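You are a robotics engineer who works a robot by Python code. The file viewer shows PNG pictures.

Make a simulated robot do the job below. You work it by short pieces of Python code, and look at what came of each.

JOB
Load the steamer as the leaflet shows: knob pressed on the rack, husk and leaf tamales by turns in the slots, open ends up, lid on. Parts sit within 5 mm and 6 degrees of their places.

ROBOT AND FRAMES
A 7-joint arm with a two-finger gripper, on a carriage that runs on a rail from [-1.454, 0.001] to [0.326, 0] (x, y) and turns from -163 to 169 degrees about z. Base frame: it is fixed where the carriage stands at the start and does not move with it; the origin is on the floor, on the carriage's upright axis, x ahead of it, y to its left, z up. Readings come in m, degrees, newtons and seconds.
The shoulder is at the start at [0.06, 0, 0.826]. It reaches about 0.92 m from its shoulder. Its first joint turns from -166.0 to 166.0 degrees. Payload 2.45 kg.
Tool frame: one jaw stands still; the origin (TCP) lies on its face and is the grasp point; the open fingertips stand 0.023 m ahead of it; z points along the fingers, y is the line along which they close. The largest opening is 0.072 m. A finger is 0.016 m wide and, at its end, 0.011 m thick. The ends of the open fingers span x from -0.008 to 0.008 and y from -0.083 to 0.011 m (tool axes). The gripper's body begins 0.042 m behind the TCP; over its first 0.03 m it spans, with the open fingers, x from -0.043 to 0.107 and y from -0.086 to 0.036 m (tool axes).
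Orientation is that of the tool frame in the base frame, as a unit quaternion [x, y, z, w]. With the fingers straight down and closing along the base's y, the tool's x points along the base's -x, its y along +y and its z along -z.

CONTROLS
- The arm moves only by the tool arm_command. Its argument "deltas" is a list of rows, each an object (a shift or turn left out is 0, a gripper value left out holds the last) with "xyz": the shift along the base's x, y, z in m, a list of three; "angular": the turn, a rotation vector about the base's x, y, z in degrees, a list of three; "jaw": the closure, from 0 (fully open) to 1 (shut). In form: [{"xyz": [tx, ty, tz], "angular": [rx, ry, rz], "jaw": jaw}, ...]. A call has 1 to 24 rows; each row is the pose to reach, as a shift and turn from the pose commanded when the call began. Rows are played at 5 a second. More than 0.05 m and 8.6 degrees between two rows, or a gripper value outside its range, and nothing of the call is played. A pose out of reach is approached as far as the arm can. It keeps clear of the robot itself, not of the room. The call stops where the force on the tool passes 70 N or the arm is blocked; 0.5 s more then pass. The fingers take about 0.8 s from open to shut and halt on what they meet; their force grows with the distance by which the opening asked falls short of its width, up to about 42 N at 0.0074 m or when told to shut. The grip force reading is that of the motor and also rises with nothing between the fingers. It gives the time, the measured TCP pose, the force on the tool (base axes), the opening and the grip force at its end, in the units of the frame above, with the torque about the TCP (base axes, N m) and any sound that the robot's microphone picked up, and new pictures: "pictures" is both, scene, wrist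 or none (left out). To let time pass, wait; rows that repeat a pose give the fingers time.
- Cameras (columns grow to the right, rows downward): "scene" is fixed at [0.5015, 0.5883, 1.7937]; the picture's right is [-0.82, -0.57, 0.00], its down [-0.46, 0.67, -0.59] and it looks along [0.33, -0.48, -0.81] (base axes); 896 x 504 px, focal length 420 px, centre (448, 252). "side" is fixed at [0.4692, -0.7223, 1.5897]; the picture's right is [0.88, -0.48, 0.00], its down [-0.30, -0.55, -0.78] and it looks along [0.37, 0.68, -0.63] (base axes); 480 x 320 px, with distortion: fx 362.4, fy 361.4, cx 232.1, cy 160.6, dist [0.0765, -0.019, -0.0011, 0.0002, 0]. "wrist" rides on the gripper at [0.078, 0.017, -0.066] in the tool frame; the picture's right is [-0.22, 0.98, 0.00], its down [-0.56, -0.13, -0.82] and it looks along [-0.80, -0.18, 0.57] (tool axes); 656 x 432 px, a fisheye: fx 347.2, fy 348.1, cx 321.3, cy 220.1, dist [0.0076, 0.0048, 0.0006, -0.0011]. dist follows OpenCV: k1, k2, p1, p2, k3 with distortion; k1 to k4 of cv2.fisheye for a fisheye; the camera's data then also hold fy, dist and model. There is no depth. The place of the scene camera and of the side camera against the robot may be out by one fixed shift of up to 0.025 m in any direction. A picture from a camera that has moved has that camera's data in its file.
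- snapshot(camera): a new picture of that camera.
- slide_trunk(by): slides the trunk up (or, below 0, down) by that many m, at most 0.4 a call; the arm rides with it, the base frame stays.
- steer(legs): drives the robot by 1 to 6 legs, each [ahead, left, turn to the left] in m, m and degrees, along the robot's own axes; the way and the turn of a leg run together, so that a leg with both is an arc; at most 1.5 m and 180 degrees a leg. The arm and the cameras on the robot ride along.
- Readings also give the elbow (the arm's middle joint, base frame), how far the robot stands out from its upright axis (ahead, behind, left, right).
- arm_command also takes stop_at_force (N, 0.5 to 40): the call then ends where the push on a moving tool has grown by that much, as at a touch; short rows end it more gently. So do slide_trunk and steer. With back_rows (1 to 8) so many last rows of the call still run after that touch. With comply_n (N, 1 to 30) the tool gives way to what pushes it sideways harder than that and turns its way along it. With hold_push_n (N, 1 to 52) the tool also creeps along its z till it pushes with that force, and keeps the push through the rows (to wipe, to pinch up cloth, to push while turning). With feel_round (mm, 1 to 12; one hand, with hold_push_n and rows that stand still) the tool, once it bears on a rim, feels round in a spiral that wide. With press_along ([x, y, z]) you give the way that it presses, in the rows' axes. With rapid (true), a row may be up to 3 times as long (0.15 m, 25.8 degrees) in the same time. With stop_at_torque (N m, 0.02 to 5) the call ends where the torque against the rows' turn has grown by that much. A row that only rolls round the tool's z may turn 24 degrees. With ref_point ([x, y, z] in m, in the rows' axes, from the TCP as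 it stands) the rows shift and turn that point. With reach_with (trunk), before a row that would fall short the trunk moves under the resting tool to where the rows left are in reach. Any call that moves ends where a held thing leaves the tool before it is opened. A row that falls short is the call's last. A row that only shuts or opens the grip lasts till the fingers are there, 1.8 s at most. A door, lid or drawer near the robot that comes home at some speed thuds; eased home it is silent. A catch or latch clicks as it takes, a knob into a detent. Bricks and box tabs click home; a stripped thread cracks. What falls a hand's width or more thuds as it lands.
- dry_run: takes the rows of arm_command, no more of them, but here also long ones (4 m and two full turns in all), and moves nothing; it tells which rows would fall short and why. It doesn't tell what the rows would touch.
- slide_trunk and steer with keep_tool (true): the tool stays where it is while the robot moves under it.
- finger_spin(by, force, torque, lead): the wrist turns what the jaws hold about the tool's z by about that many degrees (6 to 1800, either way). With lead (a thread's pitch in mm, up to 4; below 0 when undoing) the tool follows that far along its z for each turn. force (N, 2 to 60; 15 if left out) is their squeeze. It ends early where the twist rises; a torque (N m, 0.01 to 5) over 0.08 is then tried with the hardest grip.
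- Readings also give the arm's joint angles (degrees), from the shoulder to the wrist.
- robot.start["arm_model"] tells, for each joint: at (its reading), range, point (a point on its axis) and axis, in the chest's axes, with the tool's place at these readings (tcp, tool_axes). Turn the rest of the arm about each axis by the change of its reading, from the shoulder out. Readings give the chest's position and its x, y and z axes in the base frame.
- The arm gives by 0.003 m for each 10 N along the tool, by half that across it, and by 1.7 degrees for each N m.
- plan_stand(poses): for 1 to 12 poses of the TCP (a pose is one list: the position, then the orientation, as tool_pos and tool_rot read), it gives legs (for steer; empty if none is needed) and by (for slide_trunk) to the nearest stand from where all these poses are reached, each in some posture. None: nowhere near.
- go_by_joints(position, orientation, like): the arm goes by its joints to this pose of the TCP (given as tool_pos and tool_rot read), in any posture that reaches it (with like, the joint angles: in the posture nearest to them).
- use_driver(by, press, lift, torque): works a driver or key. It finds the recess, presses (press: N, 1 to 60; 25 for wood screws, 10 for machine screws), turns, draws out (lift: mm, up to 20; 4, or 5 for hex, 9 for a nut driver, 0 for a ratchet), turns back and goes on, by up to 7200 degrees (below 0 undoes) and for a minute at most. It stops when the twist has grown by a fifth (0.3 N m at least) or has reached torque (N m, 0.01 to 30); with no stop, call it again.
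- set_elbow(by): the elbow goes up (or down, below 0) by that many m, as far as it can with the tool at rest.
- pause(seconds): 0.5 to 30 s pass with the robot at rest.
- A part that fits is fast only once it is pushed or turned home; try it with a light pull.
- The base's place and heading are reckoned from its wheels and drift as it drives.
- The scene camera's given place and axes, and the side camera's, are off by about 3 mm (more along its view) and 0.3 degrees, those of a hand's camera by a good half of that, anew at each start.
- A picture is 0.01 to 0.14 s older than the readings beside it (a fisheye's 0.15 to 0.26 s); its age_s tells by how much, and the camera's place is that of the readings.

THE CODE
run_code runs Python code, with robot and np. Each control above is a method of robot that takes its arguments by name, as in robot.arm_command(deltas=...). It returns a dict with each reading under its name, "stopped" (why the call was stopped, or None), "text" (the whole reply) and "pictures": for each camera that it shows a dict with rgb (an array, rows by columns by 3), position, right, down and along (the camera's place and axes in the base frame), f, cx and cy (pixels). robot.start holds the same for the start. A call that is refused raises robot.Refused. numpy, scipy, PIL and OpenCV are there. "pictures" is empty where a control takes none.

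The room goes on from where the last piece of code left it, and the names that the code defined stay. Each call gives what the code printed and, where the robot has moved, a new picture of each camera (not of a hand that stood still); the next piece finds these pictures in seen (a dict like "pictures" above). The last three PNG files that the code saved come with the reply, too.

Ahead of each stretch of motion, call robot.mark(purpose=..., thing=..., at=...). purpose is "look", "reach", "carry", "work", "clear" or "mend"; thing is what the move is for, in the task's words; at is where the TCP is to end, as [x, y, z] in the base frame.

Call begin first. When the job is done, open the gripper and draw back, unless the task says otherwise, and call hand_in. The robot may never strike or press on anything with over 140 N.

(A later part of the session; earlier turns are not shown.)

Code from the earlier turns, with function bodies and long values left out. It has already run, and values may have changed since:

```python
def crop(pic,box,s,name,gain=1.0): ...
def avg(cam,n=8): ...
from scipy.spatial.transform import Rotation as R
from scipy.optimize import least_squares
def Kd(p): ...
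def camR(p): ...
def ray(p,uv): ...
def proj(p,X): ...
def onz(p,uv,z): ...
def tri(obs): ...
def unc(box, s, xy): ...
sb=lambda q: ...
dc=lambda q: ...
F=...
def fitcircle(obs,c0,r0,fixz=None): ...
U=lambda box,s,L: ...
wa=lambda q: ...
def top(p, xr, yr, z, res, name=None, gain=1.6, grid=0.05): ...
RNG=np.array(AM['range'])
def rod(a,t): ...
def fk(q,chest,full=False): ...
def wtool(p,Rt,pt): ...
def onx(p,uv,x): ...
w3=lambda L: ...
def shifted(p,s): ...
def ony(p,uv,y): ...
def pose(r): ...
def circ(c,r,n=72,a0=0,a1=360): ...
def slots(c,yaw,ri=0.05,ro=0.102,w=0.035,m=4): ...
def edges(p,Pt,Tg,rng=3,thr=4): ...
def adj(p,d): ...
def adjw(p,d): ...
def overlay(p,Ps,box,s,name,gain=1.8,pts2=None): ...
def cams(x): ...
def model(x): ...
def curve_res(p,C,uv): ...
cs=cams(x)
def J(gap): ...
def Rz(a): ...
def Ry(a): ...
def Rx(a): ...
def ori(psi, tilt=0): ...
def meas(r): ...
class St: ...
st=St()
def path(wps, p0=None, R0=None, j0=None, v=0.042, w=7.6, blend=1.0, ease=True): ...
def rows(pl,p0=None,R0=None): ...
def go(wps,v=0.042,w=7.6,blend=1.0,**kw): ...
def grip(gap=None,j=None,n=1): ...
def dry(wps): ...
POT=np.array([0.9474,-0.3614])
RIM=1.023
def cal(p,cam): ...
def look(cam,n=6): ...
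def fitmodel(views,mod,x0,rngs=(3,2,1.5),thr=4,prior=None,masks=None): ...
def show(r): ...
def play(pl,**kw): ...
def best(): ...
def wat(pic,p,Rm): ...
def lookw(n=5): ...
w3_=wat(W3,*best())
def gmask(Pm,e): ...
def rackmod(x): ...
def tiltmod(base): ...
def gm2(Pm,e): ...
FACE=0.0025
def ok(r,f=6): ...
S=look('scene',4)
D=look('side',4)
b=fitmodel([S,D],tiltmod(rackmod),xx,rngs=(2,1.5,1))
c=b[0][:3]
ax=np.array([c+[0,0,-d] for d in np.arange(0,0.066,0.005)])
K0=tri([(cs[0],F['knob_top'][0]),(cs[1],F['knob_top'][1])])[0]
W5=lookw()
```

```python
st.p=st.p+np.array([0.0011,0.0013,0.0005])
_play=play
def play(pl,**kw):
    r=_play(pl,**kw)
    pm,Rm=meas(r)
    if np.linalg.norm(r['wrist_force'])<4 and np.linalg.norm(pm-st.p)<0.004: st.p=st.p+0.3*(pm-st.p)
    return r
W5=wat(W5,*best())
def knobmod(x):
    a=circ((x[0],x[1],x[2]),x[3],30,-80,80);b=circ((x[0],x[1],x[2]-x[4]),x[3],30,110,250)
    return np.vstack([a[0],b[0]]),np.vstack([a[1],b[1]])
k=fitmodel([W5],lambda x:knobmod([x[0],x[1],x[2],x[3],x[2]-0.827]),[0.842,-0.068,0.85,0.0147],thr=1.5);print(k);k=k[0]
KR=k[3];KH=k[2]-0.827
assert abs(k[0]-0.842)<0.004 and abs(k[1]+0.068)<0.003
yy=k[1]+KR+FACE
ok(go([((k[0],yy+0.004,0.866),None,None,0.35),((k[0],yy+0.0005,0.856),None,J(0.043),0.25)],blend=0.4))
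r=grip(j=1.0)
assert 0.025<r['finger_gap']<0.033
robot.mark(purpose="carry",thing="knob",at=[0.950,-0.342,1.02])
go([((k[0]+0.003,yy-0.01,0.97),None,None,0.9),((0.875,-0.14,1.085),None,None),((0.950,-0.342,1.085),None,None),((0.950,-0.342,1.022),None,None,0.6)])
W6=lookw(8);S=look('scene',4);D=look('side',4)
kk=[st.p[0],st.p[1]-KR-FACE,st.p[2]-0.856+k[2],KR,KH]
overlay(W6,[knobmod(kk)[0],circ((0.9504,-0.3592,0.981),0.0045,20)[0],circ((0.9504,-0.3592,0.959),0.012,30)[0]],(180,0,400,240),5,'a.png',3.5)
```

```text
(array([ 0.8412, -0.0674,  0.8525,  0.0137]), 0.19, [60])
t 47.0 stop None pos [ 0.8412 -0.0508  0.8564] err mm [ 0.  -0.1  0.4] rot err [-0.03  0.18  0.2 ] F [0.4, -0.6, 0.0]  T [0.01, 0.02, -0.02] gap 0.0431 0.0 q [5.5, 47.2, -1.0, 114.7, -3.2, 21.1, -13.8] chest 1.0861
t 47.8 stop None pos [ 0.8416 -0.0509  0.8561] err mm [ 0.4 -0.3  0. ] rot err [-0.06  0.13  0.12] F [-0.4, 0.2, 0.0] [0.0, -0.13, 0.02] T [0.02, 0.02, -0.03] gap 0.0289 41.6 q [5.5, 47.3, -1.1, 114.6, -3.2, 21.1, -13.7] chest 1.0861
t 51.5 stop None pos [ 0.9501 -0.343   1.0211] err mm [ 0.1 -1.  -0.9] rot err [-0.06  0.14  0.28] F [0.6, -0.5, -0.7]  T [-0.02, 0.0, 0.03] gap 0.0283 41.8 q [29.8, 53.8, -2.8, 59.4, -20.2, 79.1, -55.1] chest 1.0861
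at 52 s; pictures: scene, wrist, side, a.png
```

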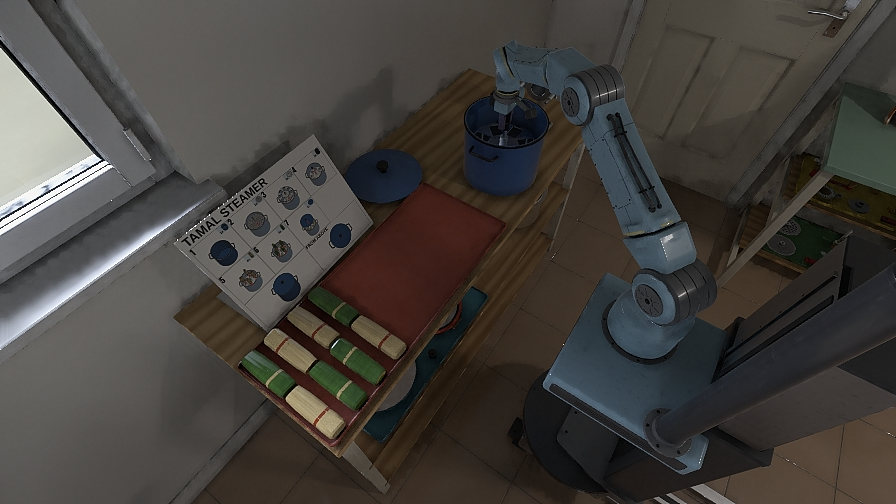

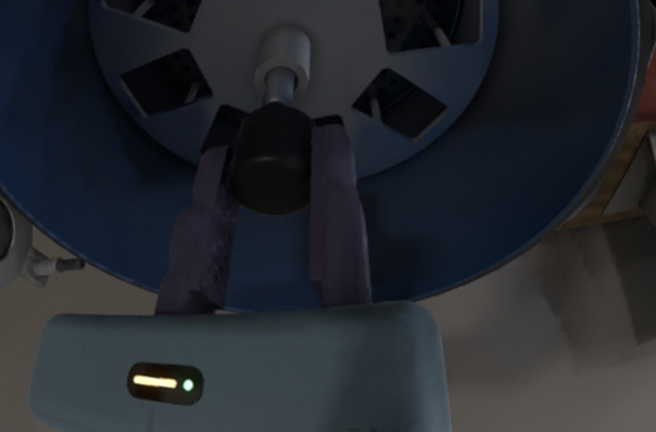

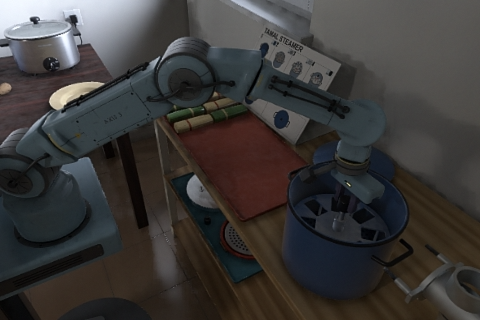

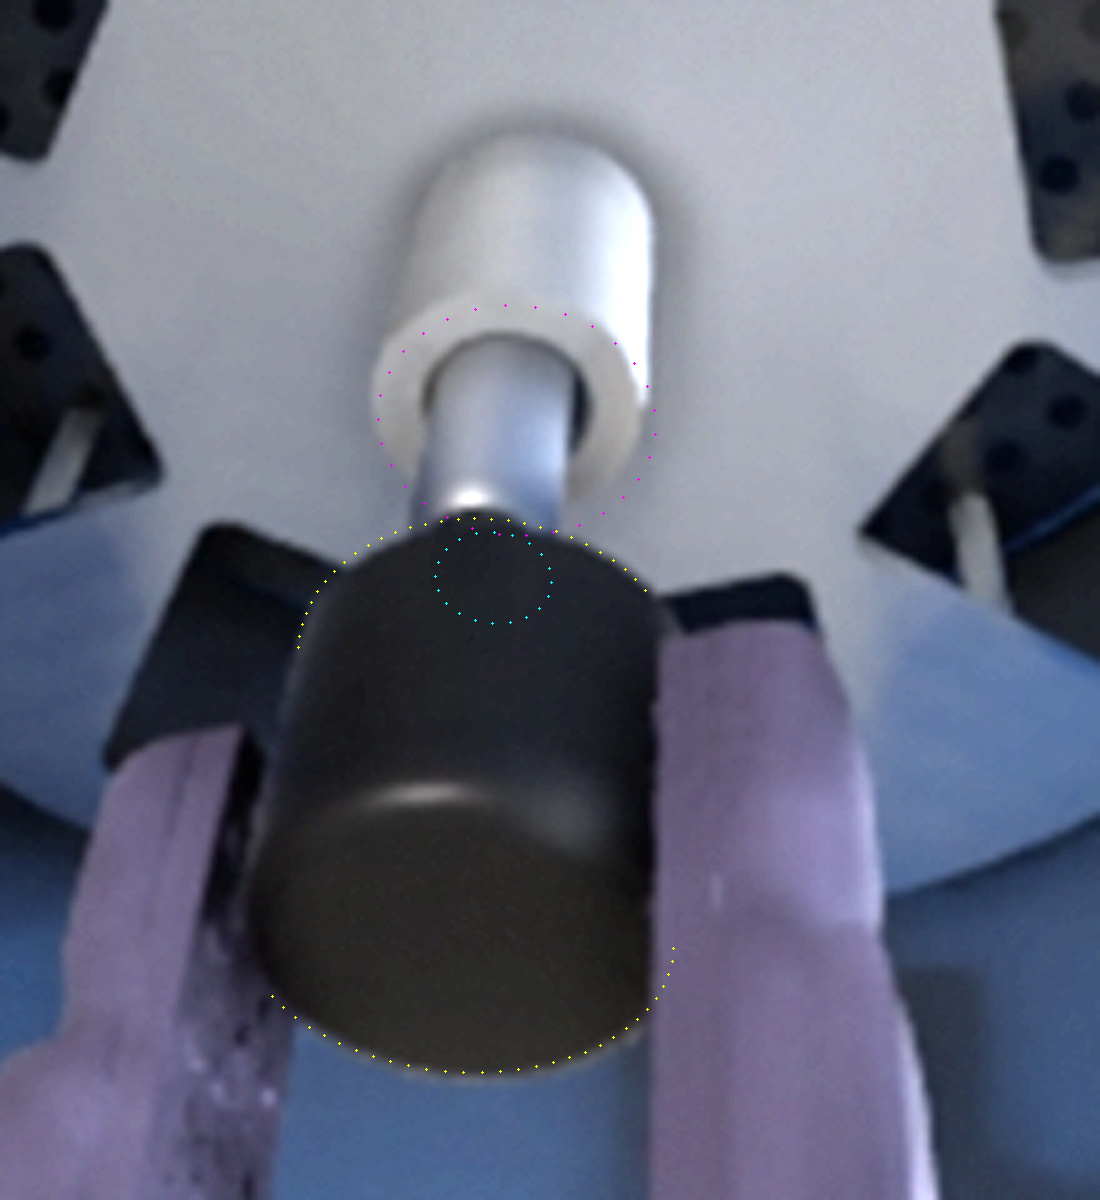

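```python
xr=fitmodel([W6],rackmod,[0.95,-0.36,0.923,0.028],masks=[lambda Pm,e:gm2(Pm,e)&~((e[:,0]>230)&(e[:,0]<320)&(e[:,1]>95))],thr=2);print(xr)
robot.mark(purpose="work",thing="knob",at=[0.949,-0.3435,0.99])
p0=st.p+[-0.0007,-0.0012,0]
r=play([(p0+[0,0,-d],st.R,st.jaw) for d in [0.004,0.008]+list(np.arange(0.010,0.0401,0.002))],stop_at_force=10.0)
```

```text
(array([ 0.9506, -0.3607,  0.9197,  0.0317]), 0.6, [77])
t 55.3 stop stopped in row 16: the force on the tool changed by as much as was asked; the commanded pose now lies on the row's line, as far along as the tool got pos [ 0.9486 -0.344   0.9938] err mm [-0.7 -0.5  0. ] rot err [-0.21 -0.09 -0.03] F [-2.1, -0.8, 2.0]  T [-0.03, 0.12, -0.02] gap 0.0283 41.6 q [30.1, 55.3, -2.5, 61.3, -18.7, 74.6, -53.4] chest 1.086
{'heard': 'snap'}
at 55 s; pictures: scene, wrist, side
```

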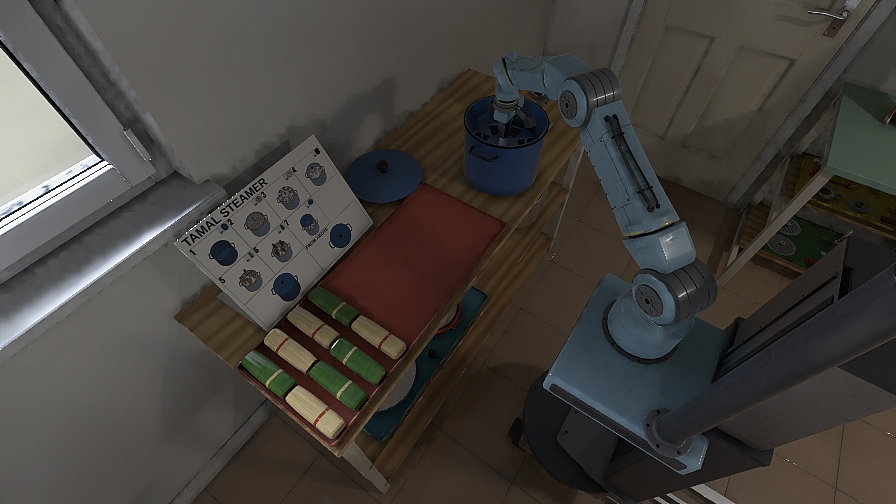

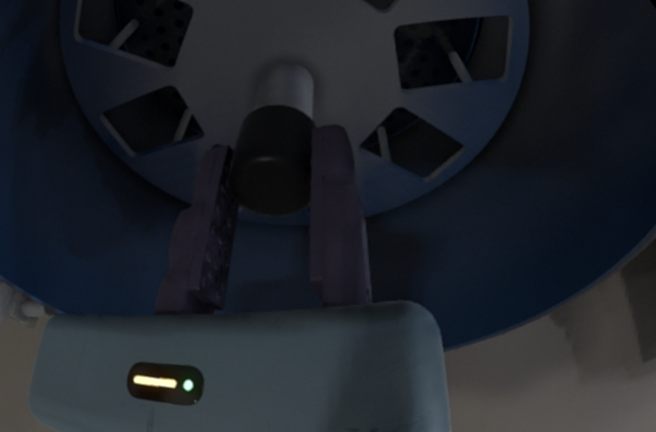

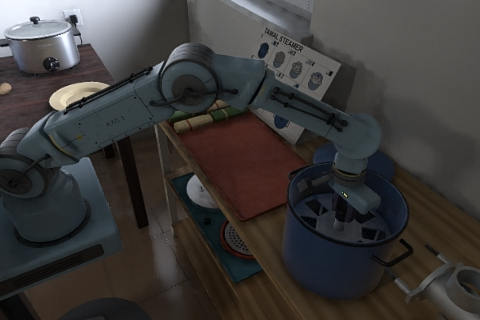

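```python
z0=st.p[2]
r=play([(st.p+[0,0,-d],st.R,st.jaw) for d in np.arange(0.002,0.0121,0.002)],stop_at_force=24.0)
zt=meas(r)[0][2]
r=play([(np.r_[st.p[:2],zt+0.0005],st.R,st.jaw)]+[(np.r_[st.p[:2],zt+0.0035],st.R,st.jaw)]*3)
```

```text
t 56.8 stop None pos [ 0.948  -0.3444  0.9925] err mm [-1.1 -0.7 10.8] rot err [-0.38 -0.47  0.01] F [-0.5, 2.2, 21.4]  T [-0.08, 0.11, -0.02] gap 0.0283 41.7 q [30.1, 55.4, -2.4, 61.6, -18.4, 73.7, -53.0] chest 1.0865
t 57.6 stop None pos [ 0.9484 -0.3441  0.9938] err mm [-0.8 -0.4 -2.2] rot err [-0.08 -0.22  0.01] F [1.0, 0.0, -4.0] [-0.7, -0.51, -2.95] T [-0.07, -0.05, 0.0] gap 0.0283 41.4 q [30.2, 55.2, -2.4, 61.5, -18.5, 74.4, -53.4] chest 1.0855
at 58 s; pictures: scene, wrist, side
```

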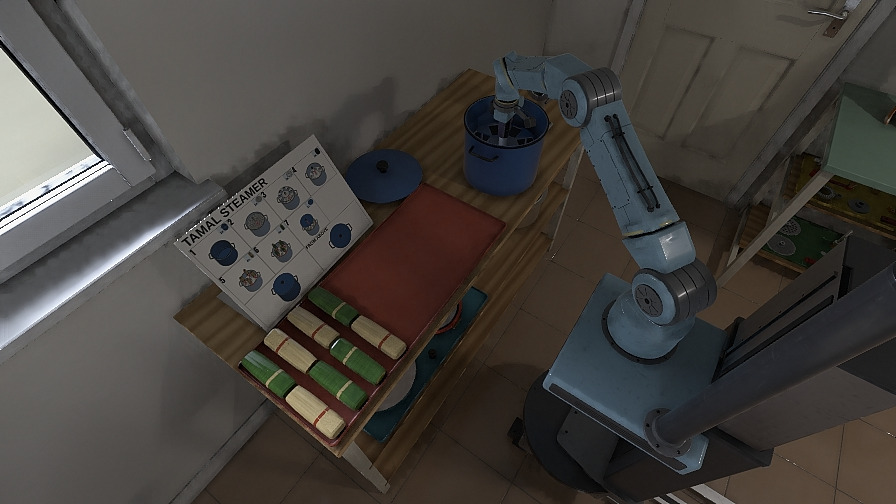

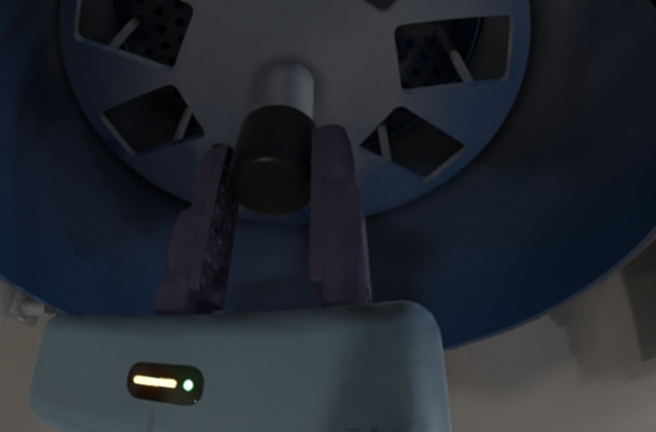

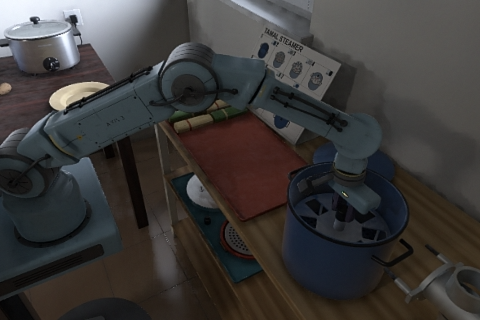

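```python
S=look('scene',8);D=look('side',8);Sall,Dall=S,D
TRAY=0.826
def tam_surf(L=0.14,W=0.023,T=0.015,we=0.018,te=0.011,ns=29,na=40,pw=3.2):
    s=np.r_[0,0.002,0.005,np.linspace(0.01,L,ns-3)]
    f=np.clip((s-0.55*L)/(0.45*L),0,1)**2;ch=np.interp(s,[0,0.002,0.005,0.01],[0.005,0.003,0.001,0])
    w=W-(W-we)*f-ch;t=T-(T-te)*f-ch
    a=np.linspace(0,2*np.pi,na,endpoint=False);ca=np.sign(np.cos(a))*np.abs(np.cos(a))**(2/pw);sa=np.sign(np.sin(a))*np.abs(np.sin(a))**(2/pw)
    return np.stack([t[:,None]*sa,w[:,None]*ca,np.repeat(s[:,None]-L/2,na,1)],-1) # x thick, y wide, z toward open end
def silh(p,G):
    # silhouette points of a (near) convex mesh
    X=G.reshape(-1,3);o=np.array(p['position']);d=X-o;d/=np.linalg.norm(d,axis=1)[:,None]
    m=d.mean(0);m/=np.linalg.norm(m);a=np.cross(m,[0.3,0.5,0.81]);a/=np.linalg.norm(a);b=np.cross(m,a)
    uv=np.c_[d@a,d@b]/(d@m)[:,None]
    from scipy.spatial import ConvexHull
    h=ConvexHull(uv).vertices;A=X[h];B=np.roll(A,-1,0);ln=np.linalg.norm(np.roll(uv[h],-1,0)-uv[h],axis=1);cu=np.r_[0,np.cumsum(ln)]
    t=np.linspace(0,cu[-1],80,endpoint=False);i=np.searchsorted(cu,t,'right')-1;f=(t-cu[i])/ln[i]
    return h[i],np.roll(h,-1)[i],f
def lyingR(yaw): # open end points along heading yaw
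    z=np.array([np.cos(np.radians(yaw)),np.sin(np.radians(yaw)),0]);x=np.array([0,0,1.]);return np.c_[x,np.cross(z,x),z]
TM={'N1':[0.879,0.327,0],'N2':[0.879,0.399,180],'N3':[0.879,0.466,0],'N4':[0.879,0.537,0],'F1':[1.028,0.326,0],'F2':[1.028,0.396,0],'F3':[1.028,0.470,180],'F4':[1.028,0.536,0]}
G=tam_surf()
def tam_pts(p,c,Rm,G):
    X=(G@Rm.T+c);i,j,f=silh(p,X);X=X.reshape(-1,3);return X[i]+(X[j]-X[i])*f[:,None],X[j]-X[i]
for p,box,s,n in[(S,(230,275,420,450),6,'a.png'),(D,(140,72,260,145),11,'b.png'),(w3_,(470,0,656,215),6,'c.png')]:
    overlay(p,[tam_pts(p,np.r_[v[:2],TRAY+0.015],lyingR(v[2]),G)[0] for v in TM.values()],box,s,n,1.5)
```

```text
at 58 s; pictures: a.png, b.png, c.png
```

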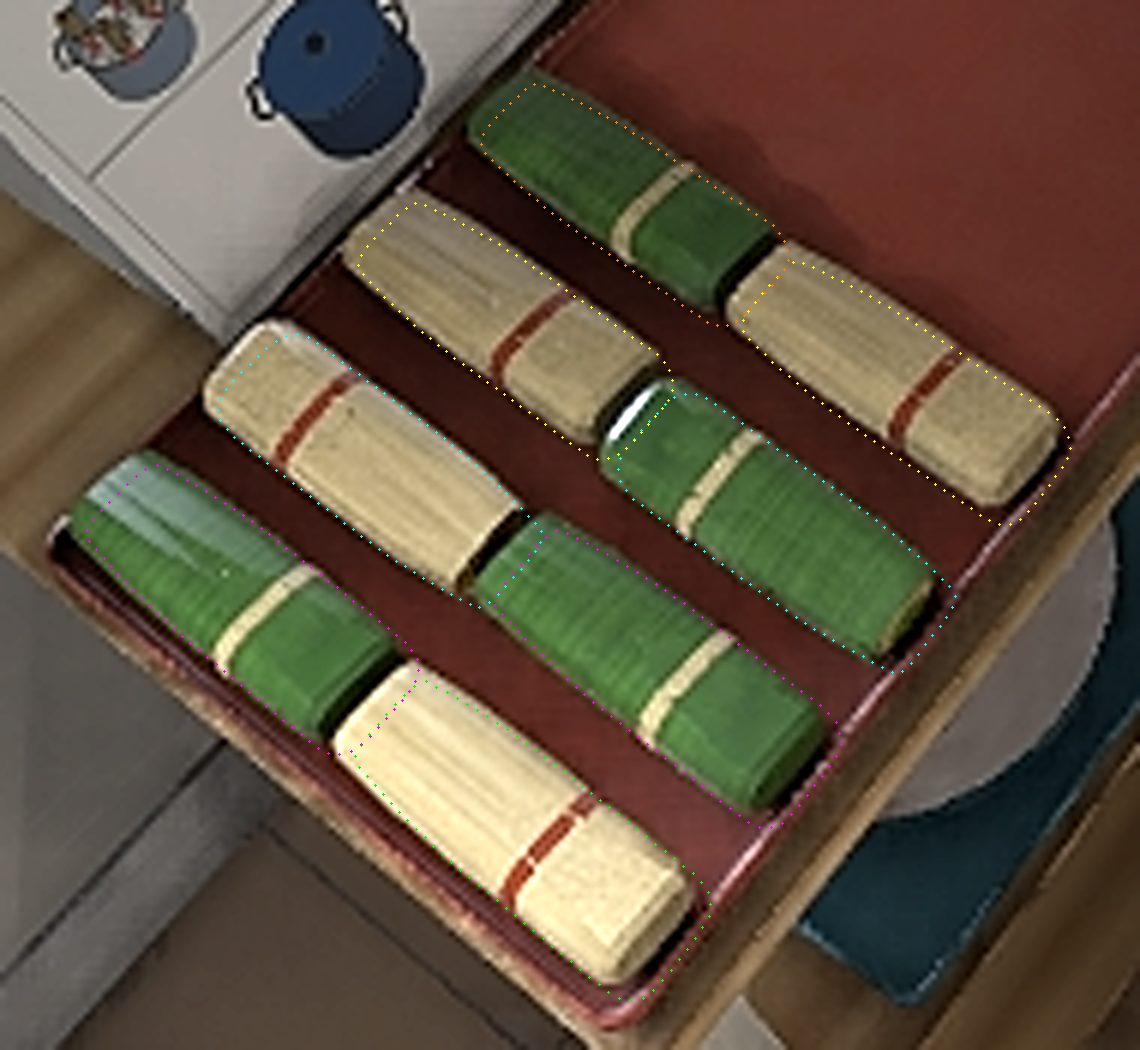

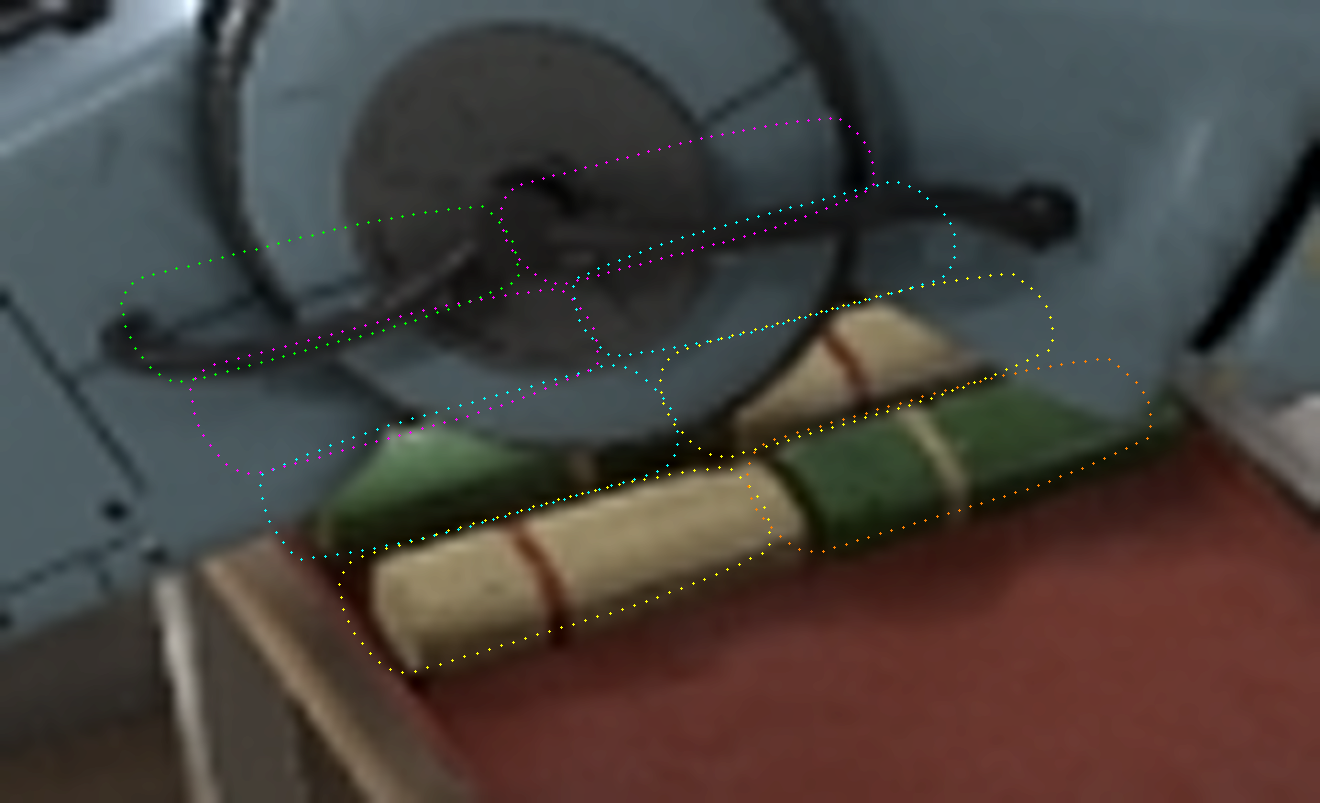

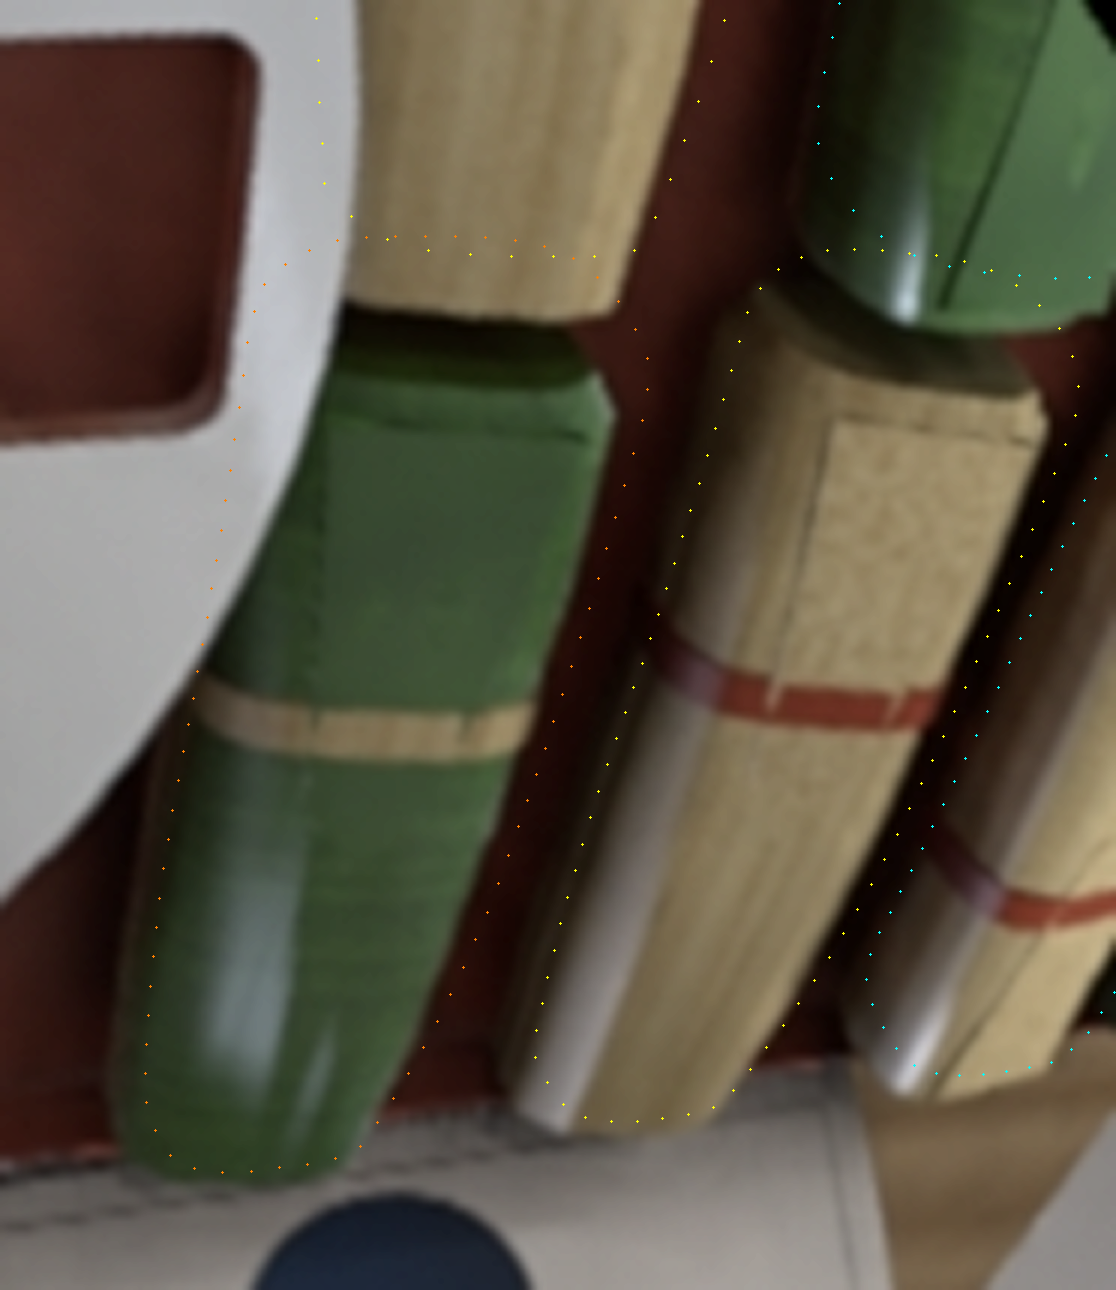

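```python
def fit_tam(views,posef,x0,shape=None,masks=None,rngs=(2.5,2,1.5,1.2),prior=None,thr=2.5):
    x=np.array(x0,float)
    def mesh(y):
        c,Rm=posef(y);return (G if shape is None else shape(y))@Rm.T+c
    for rg in rngs:
        X=mesh(x);E=[]
        for vi,p in enumerate(views):
            i,j,f=silh(p,X);Xf=X.reshape(-1,3);Pm=Xf[i]+(Xf[j]-Xf[i])*f[:,None]
            e,n,k=edges(p,Pm,Xf[j]-Xf[i],rg*(3 if p.get('model')=='fisheye' else 1),thr)
            if masks and masks[vi]: k=k&masks[vi](Pm,e)
            E.append((i,j,f,e,n,k))
        def res(y):
            Xf=mesh(y).reshape(-1,3);o=[(((proj(p,Xf[i]+(Xf[j]-Xf[i])*f[:,None])-e)*n).sum(1))[k]*(0.5 if p.get('model')=='fisheye' else 1) for p,(i,j,f,e,n,k) in zip(views,E)]
            if prior is not None: o.append((y-x0)/prior)
            return np.concatenate(o)
        s=least_squares(res,x,x_scale=0.01,loss='soft_l1',f_scale=0.5);x=s.x
    return x,round(float(np.median(np.abs(s.fun))),2),[int(k[5].sum()) for k in E]
G=tam_surf(0.139,0.0225,0.0145,0.018,0.0115)
for k,v in TM.items():
    x0=np.array([v[0]+0.008,v[1]-0.002,np.radians(v[2])])
    m=(lambda Pm,e:Pm[:,0]>0.985) if k[0]=='F' else None
    x,md,n=fit_tam([S],lambda y:(np.r_[y[:2],TRAY+0.0145],lyingR(np.degrees(y[2]))),x0,masks=[m]);print(k,x[:2],np.degrees(x[2]),md,n)
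    TM[k]=[x[0],x[1],np.degrees(x[2])]
overlay(S,[tam_pts(S,np.r_[v[:2],TRAY+0.0145],lyingR(v[2]),G)[0] for v in TM.values()],(230,275,420,450),6,'a.png',1.5)
CH=np.array(st.last['chest position'])
def ik(p,Rm,q,chest=None,it=30):
    chest=CH if chest is None else chest;q=np.array(q,float)
    for _ in range(it):
        pp,RR,pts,axs=fk(q,chest,True)
        e=np.r_[p-pp,0.2*R.from_matrix(Rm@RR.T).as_rotvec()]
        if np.linalg.norm(e)<2e-5: break
        Jm=np.vstack([np.cross(axs,pp-pts).T,0.2*axs.T]);Wt=np.diag([1,1,0.4,1,1,1,1.])
        dq=Wt@Jm.T@np.linalg.solve(Jm@Wt@Jm.T+1e-5*np.eye(6),e)
        dq*=min(1,0.2/np.abs(dq).max());q=np.clip(q+np.degrees(dq),np.r_[RNG[:3,0],13,RNG[4:,0]],RNG[:,1])
    return q,np.linalg.norm(e)
def wdist(p,Rm,chest=None): return np.linalg.norm(np.array(p)-0.1816*Rm[:,2]-(CH if chest is None else chest)-[0.06,0,0])
for k,v in TM.items():
    if abs(v[2])<90:
        print(k,[(dx,[round(wdist((v[0]+dx,v[1]+0.0235,0.85),ori(90,-b)),3) for b in(0,10,20,30,40)]) for dx in(0,-0.04)])
for b in(40,45,50,55,60): print('lid',b,wdist((1.2436-0.01,-0.124+0.018,0.875),ori(90,-b)))
```

```text
N1 [0.8881 0.324 ] -0.2198129029553679 0.28 [79]
N2 [0.8906 0.3979] 181.04935484596166 0.23 [73]
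N3 [0.8888 0.4658] -0.31903235770885496 0.4 [71]
N4 [0.8888 0.5364] -1.0437524176122064 0.44 [75]
F1 [1.0463 0.3233] -0.0016745796429945908 0.32 [60]
F2 [1.039  0.3946] 0.42505668501446703 0.37 [61]
F3 [1.0397 0.4692] 180.03889945818494 0.2 [63]
F4 [1.0383 0.5364] 0.5617195306102147 0.51 [57]
N1 [(0, [np.float64(0.615), np.float64(0.59), np.float64(0.566), np.float64(0.546), np.float64(0.53)]), (-0.04, [np.float64(0.583), np.float64(0.558), np.float64(0.536), np.float64(0.516), np.float64(0.501)])]
N3 [(0, [np.float64(0.705), np.float64(0.683), np.float64(0.663), np.float64(0.646), np.float64(0.632)]), (-0.04, [np.float64(0.677), np.float64(0.656), np.float64(0.637), np.float64(0.621), np.float64(0.608)])]
N4 [(0, [np.float64(0.756), np.float64(0.735), np.float64(0.717), np.float64(0.701), np.float64(0.688)]), (-0.04, [np.float64(0.73), np.float64(0.71), np.float64(0.693), np.float64(0.678), np.float64(0.666)])]
F1 [(0, [np.float64(0.75), np.float64(0.723), np.float64(0.697), np.float64(0.674), np.float64(0.654)]), (-0.04, [np.float64(0.715), np.float64(0.688), np.float64(0.663), np.float64(0.64), np.float64(0.621)])]
F2 [(0, [np.float64(0.78), np.float64(0.753), np.float64(0.729), np.float64(0.707), np.float64(0.689)]), (-0.04, [np.float64(0.746), np.float64(0.721), np.float64(0.697), np.float64(0.676), np.float64(0.658)])]
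F4 [(0, [np.float64(0.863), np.float64(0.84), np.float64(0.818), np.float64(0.799), np.float64(0.782)]), (-0.04, [np.float64(0.833), np.float64(0.81), np.float64(0.789), np.float64(0.771), np.float64(0.755)])]
lid 40 0.7455494398061798
lid 45 0.7351650509951799
lid 50 0.7260621892430864
lid 55 0.7183600419205953
lid 60 0.7121635085247966
at 58 s; pictures: a.png
```

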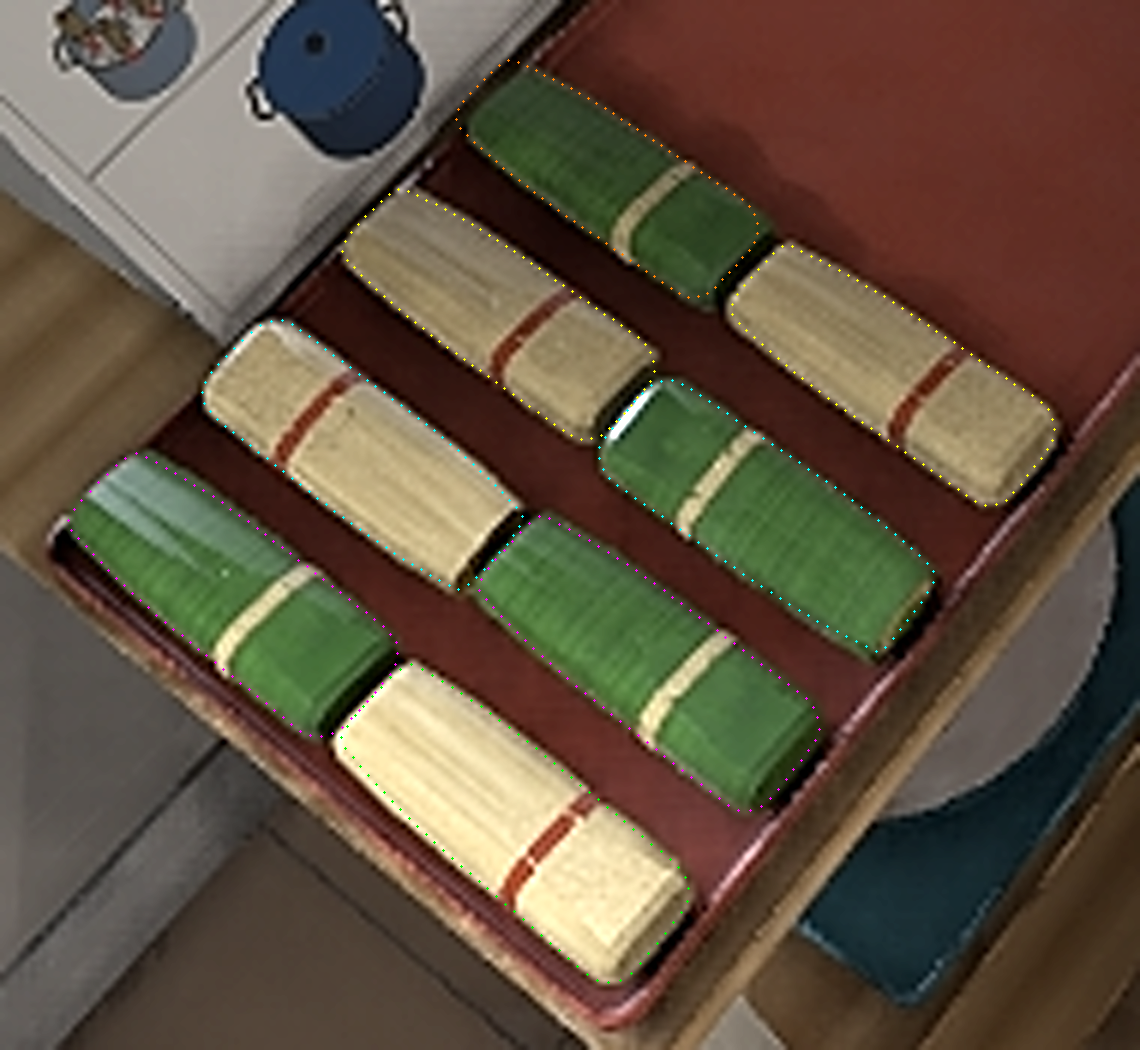

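```python
TM['F1'][0]=1.0385
L=0.139;HW=0.0225;HT=0.0145;PC=np.array([0.9500,-0.3605]);RYAW=1.8;RS=0.0764;PLATE=0.859;RACKZ=0.922
def hd(a): return np.array([np.cos(np.radians(a)),np.sin(np.radians(a)),0])
ZZ=np.array([0,0,1.])
def grasp_pose(c,yaw,s,tilt,h,hw,clear=0.0,flip=False):
    # fingertip centre s along the axis from the centre (toward the open end), h above the axis
    Rm=ori(yaw+(-90 if flip else 90),tilt)
    tip=np.r_[c[:2],TRAY+HT]+s*hd(yaw)+h*ZZ+Rm[:,1]*(hw+FACE+clear)
    return tip-0.023*Rm[:,2],Rm
def inhand(p,Rm,c,Rt_): return Rm.T@(c-p),Rm.T@Rt_
def tool_for(c,Rt_,ih):
    Rm=Rt_@ih[1].T;return c-Rm@ih[0],Rm
def slot_pose(th,out,dz=0,dr=0):
    e=hd(th+RYAW);y=e if out else -e
    # tamale y is opposite to the tool's y
    Rt_=np.c_[np.cross(-y,ZZ),-y,ZZ]
    return np.r_[PC,PLATE+L/2+dz]+(RS+dr)*e,Rt_
def sim(wps,q=None,p0=None,R0=None,verbose=True):
    q=np.array(st.last['joint angles'] if q is None else q,float);p0=st.p if p0 is None else p0;R0=st.R if R0 is None else R0
    for wp in wps:
        mx=0;me=0
        for p,Rm,j in path([(wp[0],wp[1],None)],p0,R0,0,blend=0):
            qn,e=ik(p,Rm,q);mx=max(mx,np.abs(qn-q).max());me=max(me,e);q=qn
        p0=np.array(wp[0]);R0=R0 if wp[1] is None else wp[1]
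        if verbose: print(np.round(p0,3),'q',np.round(q).astype(int),'step %.0f err %.4f wd %.3f'%(mx,me,wdist(p0,R0)))
    return q
for name,s1,t1,lay,yaw,th,out in[('N1',0,0,(0.96,0.16),-80,90,True),('N1',0,0,(0.96,0.05),80,90,True),('F2',-0.025,-20,(0.96,0.05),80,180,True),('N4',-0.015,-20,(0.96,0.16),-80,270,False)]:
    v=TM[name];g1=grasp_pose(v,v[2],s1,t1,-0.009,HW);g1b=grasp_pose(lay,yaw,s1,t1,-0.009,HW);g2=grasp_pose(lay,yaw,L/2-0.026,60,-0.001,0.021)
    ih=inhand(*g2,np.r_[lay,TRAY+HT],lyingR(yaw));print(name,th,ih[0])
    up=(np.r_[g2[0][:2],1.1],ori(yaw+90,-30))
    sim([(st.p+0.09*ZZ,st.R),(g1[0]+0.1*ZZ,g1[1]),g1,(g1[0]+0.05*ZZ,g1[1]),g1b,g2,up,tool_for(*slot_pose(th,out,0.18),ih),tool_for(*slot_pose(th,out,0.01),ih)])
```

```text
N1 90 [ 0.0226 -0.0235  0.0602]
[ 0.949 -0.344  1.086] q [ 30  51  -3  53 -24  90 -59] step 6 err 0.0000 wd 0.688
[0.888 0.349 0.954] q [-36  51  -3  78 -13  59  17] step 10 err 0.0000 wd 0.616
[0.888 0.349 0.854] q [-36  60  -2  78 -10  48  20] step 4 err 0.0000 wd 0.616
[0.888 0.349 0.904] q [-36  55  -2  79 -11  53  19] step 3 err 0.0000 wd 0.614
[0.985 0.164 0.854] q [-23  62 -15  76   5  52  69] step 5 err 0.0000 wd 0.626
[0.994 0.102 0.851] q [ 9 74  9 65 26 86 19] step 7 err 0.0000 wd 0.657
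[0.994 0.102 1.1  ] q [-29  46 -21  68 -40  83  75] step 8 err 0.0000 wd 0.649
[ 0.936 -0.261  1.172] q [ 37  28  11  87   3  47 -52] step 18 err 0.0000 wd 0.587
[ 0.936 -0.261  1.002] q [ 40  40  15  98  15  20 -56] step 6 err 0.0000 wd 0.539
N1 90 [ 0.0226 -0.0235  0.0602]
[ 0.949 -0.344  1.086] q [ 30  51  -3  53 -24  90 -59] step 6 err 0.0000 wd 0.688
[0.888 0.349 0.954] q [-36  51  -3  78 -13  59  17] step 10 err 0.0000 wd 0.616
[0.888 0.349 0.854] q [-36  60  -2  78 -10  48  20] step 4 err 0.0000 wd 0.616
[0.888 0.349 0.904] q [-36  55  -2  79 -11  53  19] step 3 err 0.0000 wd 0.614
[0.935 0.054 0.854] q [  3  55  13  94 -29  39 -69] step 8 err 0.0000 wd 0.558
[0.948 0.117 0.851] q [-29  76 -10  62 -68 102 -70] step 10 err 0.0000 wd 0.667
[0.948 0.117 1.1  ] q [  11   35   21   89    6   60 -103] step 8 err 0.0000 wd 0.576
[ 0.936 -0.261  1.172] q [ 32  28   4  87   8  48 -56] step 6 err 0.0000 wd 0.587
[ 0.936 -0.261  1.002] q [ 36  40  10  98  24  22 -64] step 6 err 0.0000 wd 0.539
F2 180 [ 0.0226 -0.0235  0.0602]
[ 0.949 -0.344  1.086] q [ 30  51  -3  53 -24  90 -59] step 6 err 0.0000 wd 0.688
[1.006 0.419 0.953] q [-40  66 -10  47 -20  60  23] step 10 err 0.0000 wd 0.701
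[1.006 0.419 0.853] q [-40  75  -9  46 -18  51  28] step 4 err 0.0000 wd 0.703
[1.006 0.419 0.903] q [-40  70  -9  47 -19  55  26] step 2 err 0.0000 wd 0.700
[0.93  0.022 0.853] q [ 27  60  34  98 -28  32 -79] step 13 err 0.0000 wd 0.541
[0.948 0.117 0.851] q [-26  75  -3  62 -77 106 -69] step 9 err 0.0000 wd 0.667
[0.948 0.117 1.1  ] q [ 17  37  31  89  -2  58 -97] step 8 err 0.0000 wd 0.576
[ 0.85  -0.374  1.172] q [  55   52   31   44  -48  133 -172] step 12 err 0.0006 wd 0.706
[ 0.85  -0.374  1.002] q [  59   60   32   62  -34   99 -158] step 9 err 0.0000 wd 0.666
N4 270 [ 0.0226 -0.0235  0.0602]
[ 0.949 -0.344  1.086] q [ 30  51  -3  53 -24  90 -59] step 6 err 0.0000 wd 0.688
[0.866 0.562 0.953] q [-57  67 -12  45 -24  66  40] step 13 err 0.0000 wd 0.704
[0.866 0.562 0.853] q [-57  76 -12  44 -22  57  45] step 4 err 0.0000 wd 0.705
[0.866 0.562 0.903] q [-57  71 -12  46 -23  61  43] step 2 err 0.0000 wd 0.703
[0.981 0.187 0.853] q [-35  66 -23  71 -13  58  87] step 7 err 0.0000 wd 0.640
[0.994 0.102 0.851] q [11 74 12 65 25 84 20] step 7 err 0.0000 wd 0.657
[0.994 0.102 1.1  ] q [-27  46 -19  68 -42  84  76] step 8 err 0.0000 wd 0.649
[ 0.941 -0.414  1.172] q [ 48  43  14  60  -6  66 -65] step 16 err 0.0000 wd 0.673
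[ 0.941 -0.414  1.002] q [ 50  52  16  74   4  40 -65] step 6 err 0.0000 wd 0.631
at 58 s; pictures: none, as the robot has not moved
```

```python
robot.mark(purpose="clear",thing="knob",at=[0.949,-0.341,1.075])
play([(st.p+[0,0,-0.0015],st.R,J(0.045))]*2)
v=TM['N1'];g1=grasp_pose(v,v[2],0,0,-0.009,HW,0.004)
robot.mark(purpose="reach",thing="husk tamale",at=[float(a) for a in g1[0]])
go([(st.p+[0,0.003,0.004],None,None,0.2),((0.949,-0.338,1.08),None,J(0.05)),((0.925,-0.10,1.08),None,J(0.056)),(g1[0]+0.11*ZZ,g1[1],None),(g1[0]+0.04*ZZ,g1[1],None,0.6)],blend=0.8)
W7=lookw();D=look('side',4);S=look('scene',4)
overlay(W7,[tam_pts(W7,np.r_[v[:2],TRAY+0.0145],lyingR(v[2]),G)[0] for v in TM.values()],(100,0,656,300),2.8,'a.png',1.8)
def potmask(p,r=0.117):
    def m(Pm,e):
        o=np.array(p['position']);t=(RIM-Pm[:,2])/(o[2]-Pm[:,2]);X=Pm+(o-Pm)*t[:,None];return (np.hypot(X[:,0]-POT[0],X[:,1]-POT[1])<r)|(t<0)
    return m
print(fitmodel([D],lambda x:rackmod([x[0],x[1],0.9225,x[2]]),[0.9474,-0.3614,0.03],rngs=(2,1.5,1),masks=[potmask(D)],thr=2))
```

```text
t 58.2 stop None pos [ 0.9486 -0.3442  0.9936] err mm [-0.5 -0.6 -0.9] rot err [-0.11 -0.32  0.01] F [-0.3, 0.3, -0.9]  T [-0.02, 0.02, 0.01] gap 0.0441 0.0 q [30.2, 55.2, -2.4, 61.4, -18.5, 74.4, -53.4] chest 1.0857
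t 63.4 stop None pos [0.887  0.352  0.8936] err mm [-1.2 -1.  -0.9] rot err [ 0.13 -0.08  0.13] F [-1.1, -1.4, -0.1]  T [0.02, -0.03, -0.02] gap 0.0566 0.0 q [-35.5, 56.5, -1.1, 78.7, -12.3, 52.1, 20.2] chest 1.0857
(array([ 0.9513, -0.362 ,  0.0327]), 0.2, [95])
at 63 s; pictures: scene, wrist, side, a.png
```

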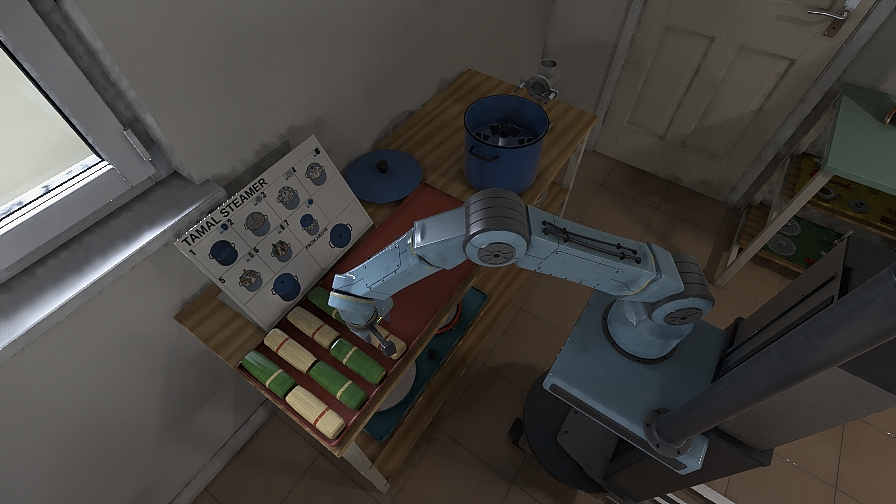

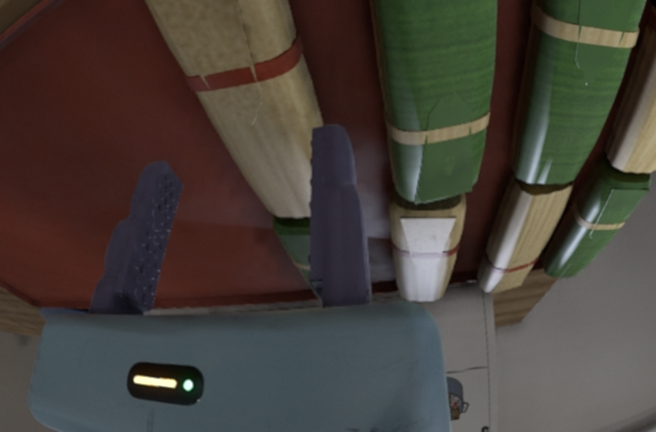

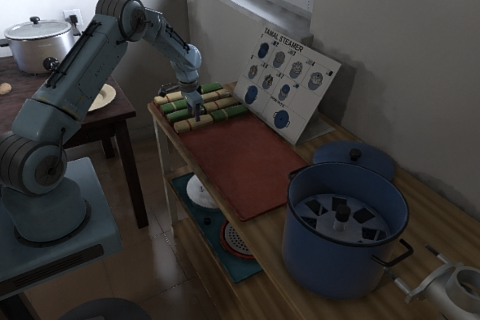

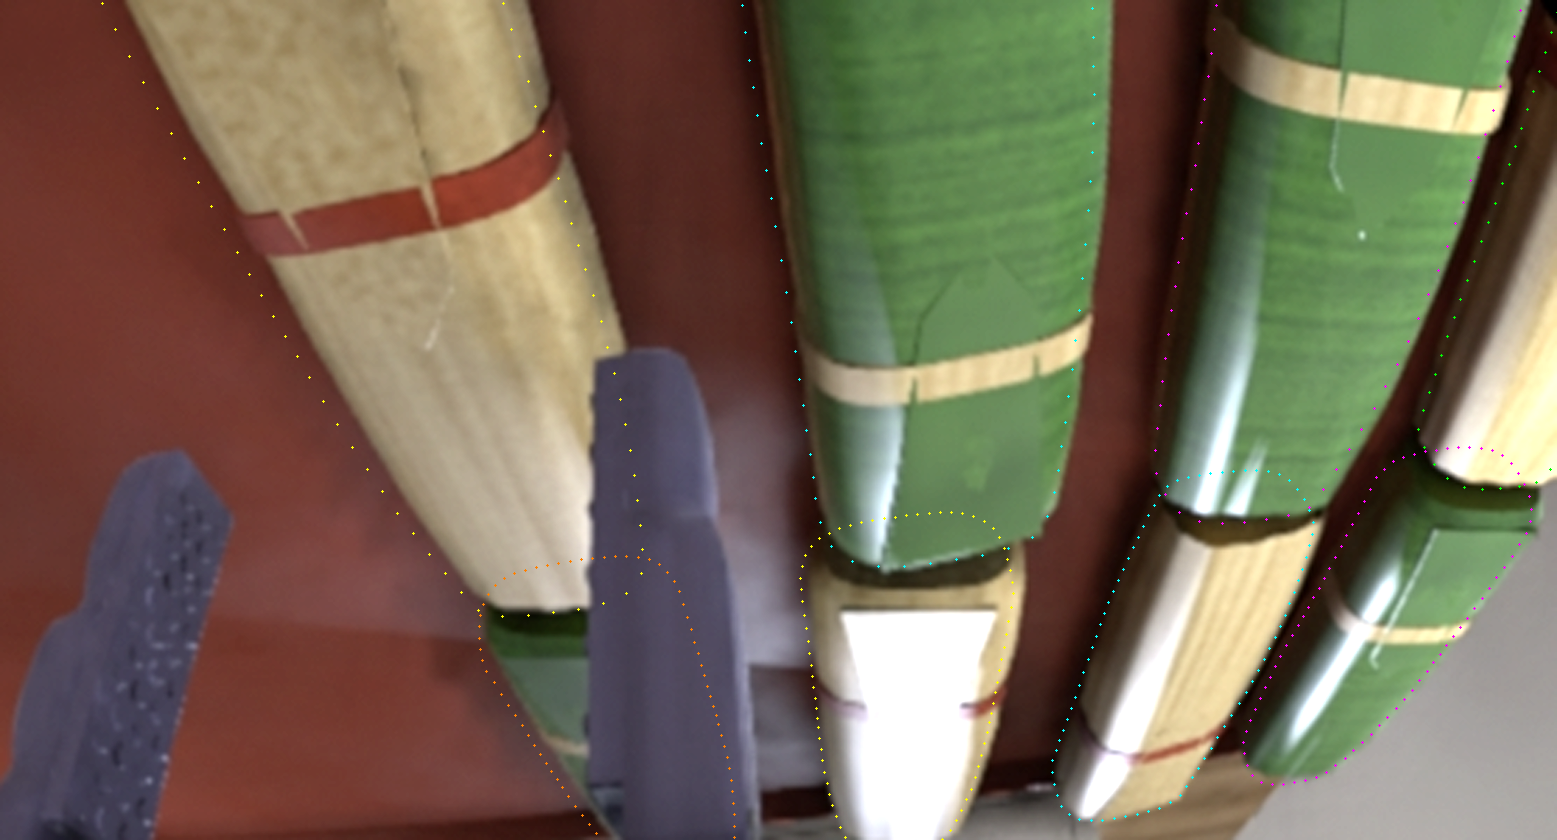

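```python
for k in TM: TM[k][1]+=0.0025
v=TM['N1'];ga=grasp_pose(v,v[2],0,0,-0.008,HW,0.0035);g1=grasp_pose(v,v[2],0,0,-0.008,HW,0.0)
ok(go([(ga[0]+0.02*ZZ,ga[1],None,0.35),(g1[0],g1[1],J(0.052),0.3)],blend=0.4))
r=grip(0.040,n=1)
print(r['finger_gap'],r['finger_force'])
W8=lookw()
overlay(W8,[tam_pts(W8,np.r_[v[:2],TRAY+0.0145],lyingR(v[2]),G)[0] for v in TM.values()],(100,0,656,300),2.8,'a.png',1.8)
```

```text
t 64.7 stop None pos [0.8873 0.3519 0.8538] err mm [-0.9  0.4 -1.7] rot err [ 0.11 -0.02  0.13] F [0.2, 0.4, 0.6]  T [-0.01, 0.0, 0.0] gap 0.0535 0.1 q [-35.4, 60.4, -1.0, 78.1, -11.2, 48.2, 21.3] chest 1.0857
t 65.8 stop None pos [0.8871 0.3515 0.8536] err mm [-0.8 -0.1 -1.4] rot err [ 0.1  -0.02  0.16] F [-0.4, -0.3, -0.2] [0.24, -0.36, 0.31] T [0.01, -0.01, -0.01] gap 0.0452 24.7 q [-35.4, 60.4, -1.0, 78.2, -11.2, 48.1, 21.3] chest 1.0857
0.0452 24.7
at 66 s; pictures: scene, wrist, side, a.png
```

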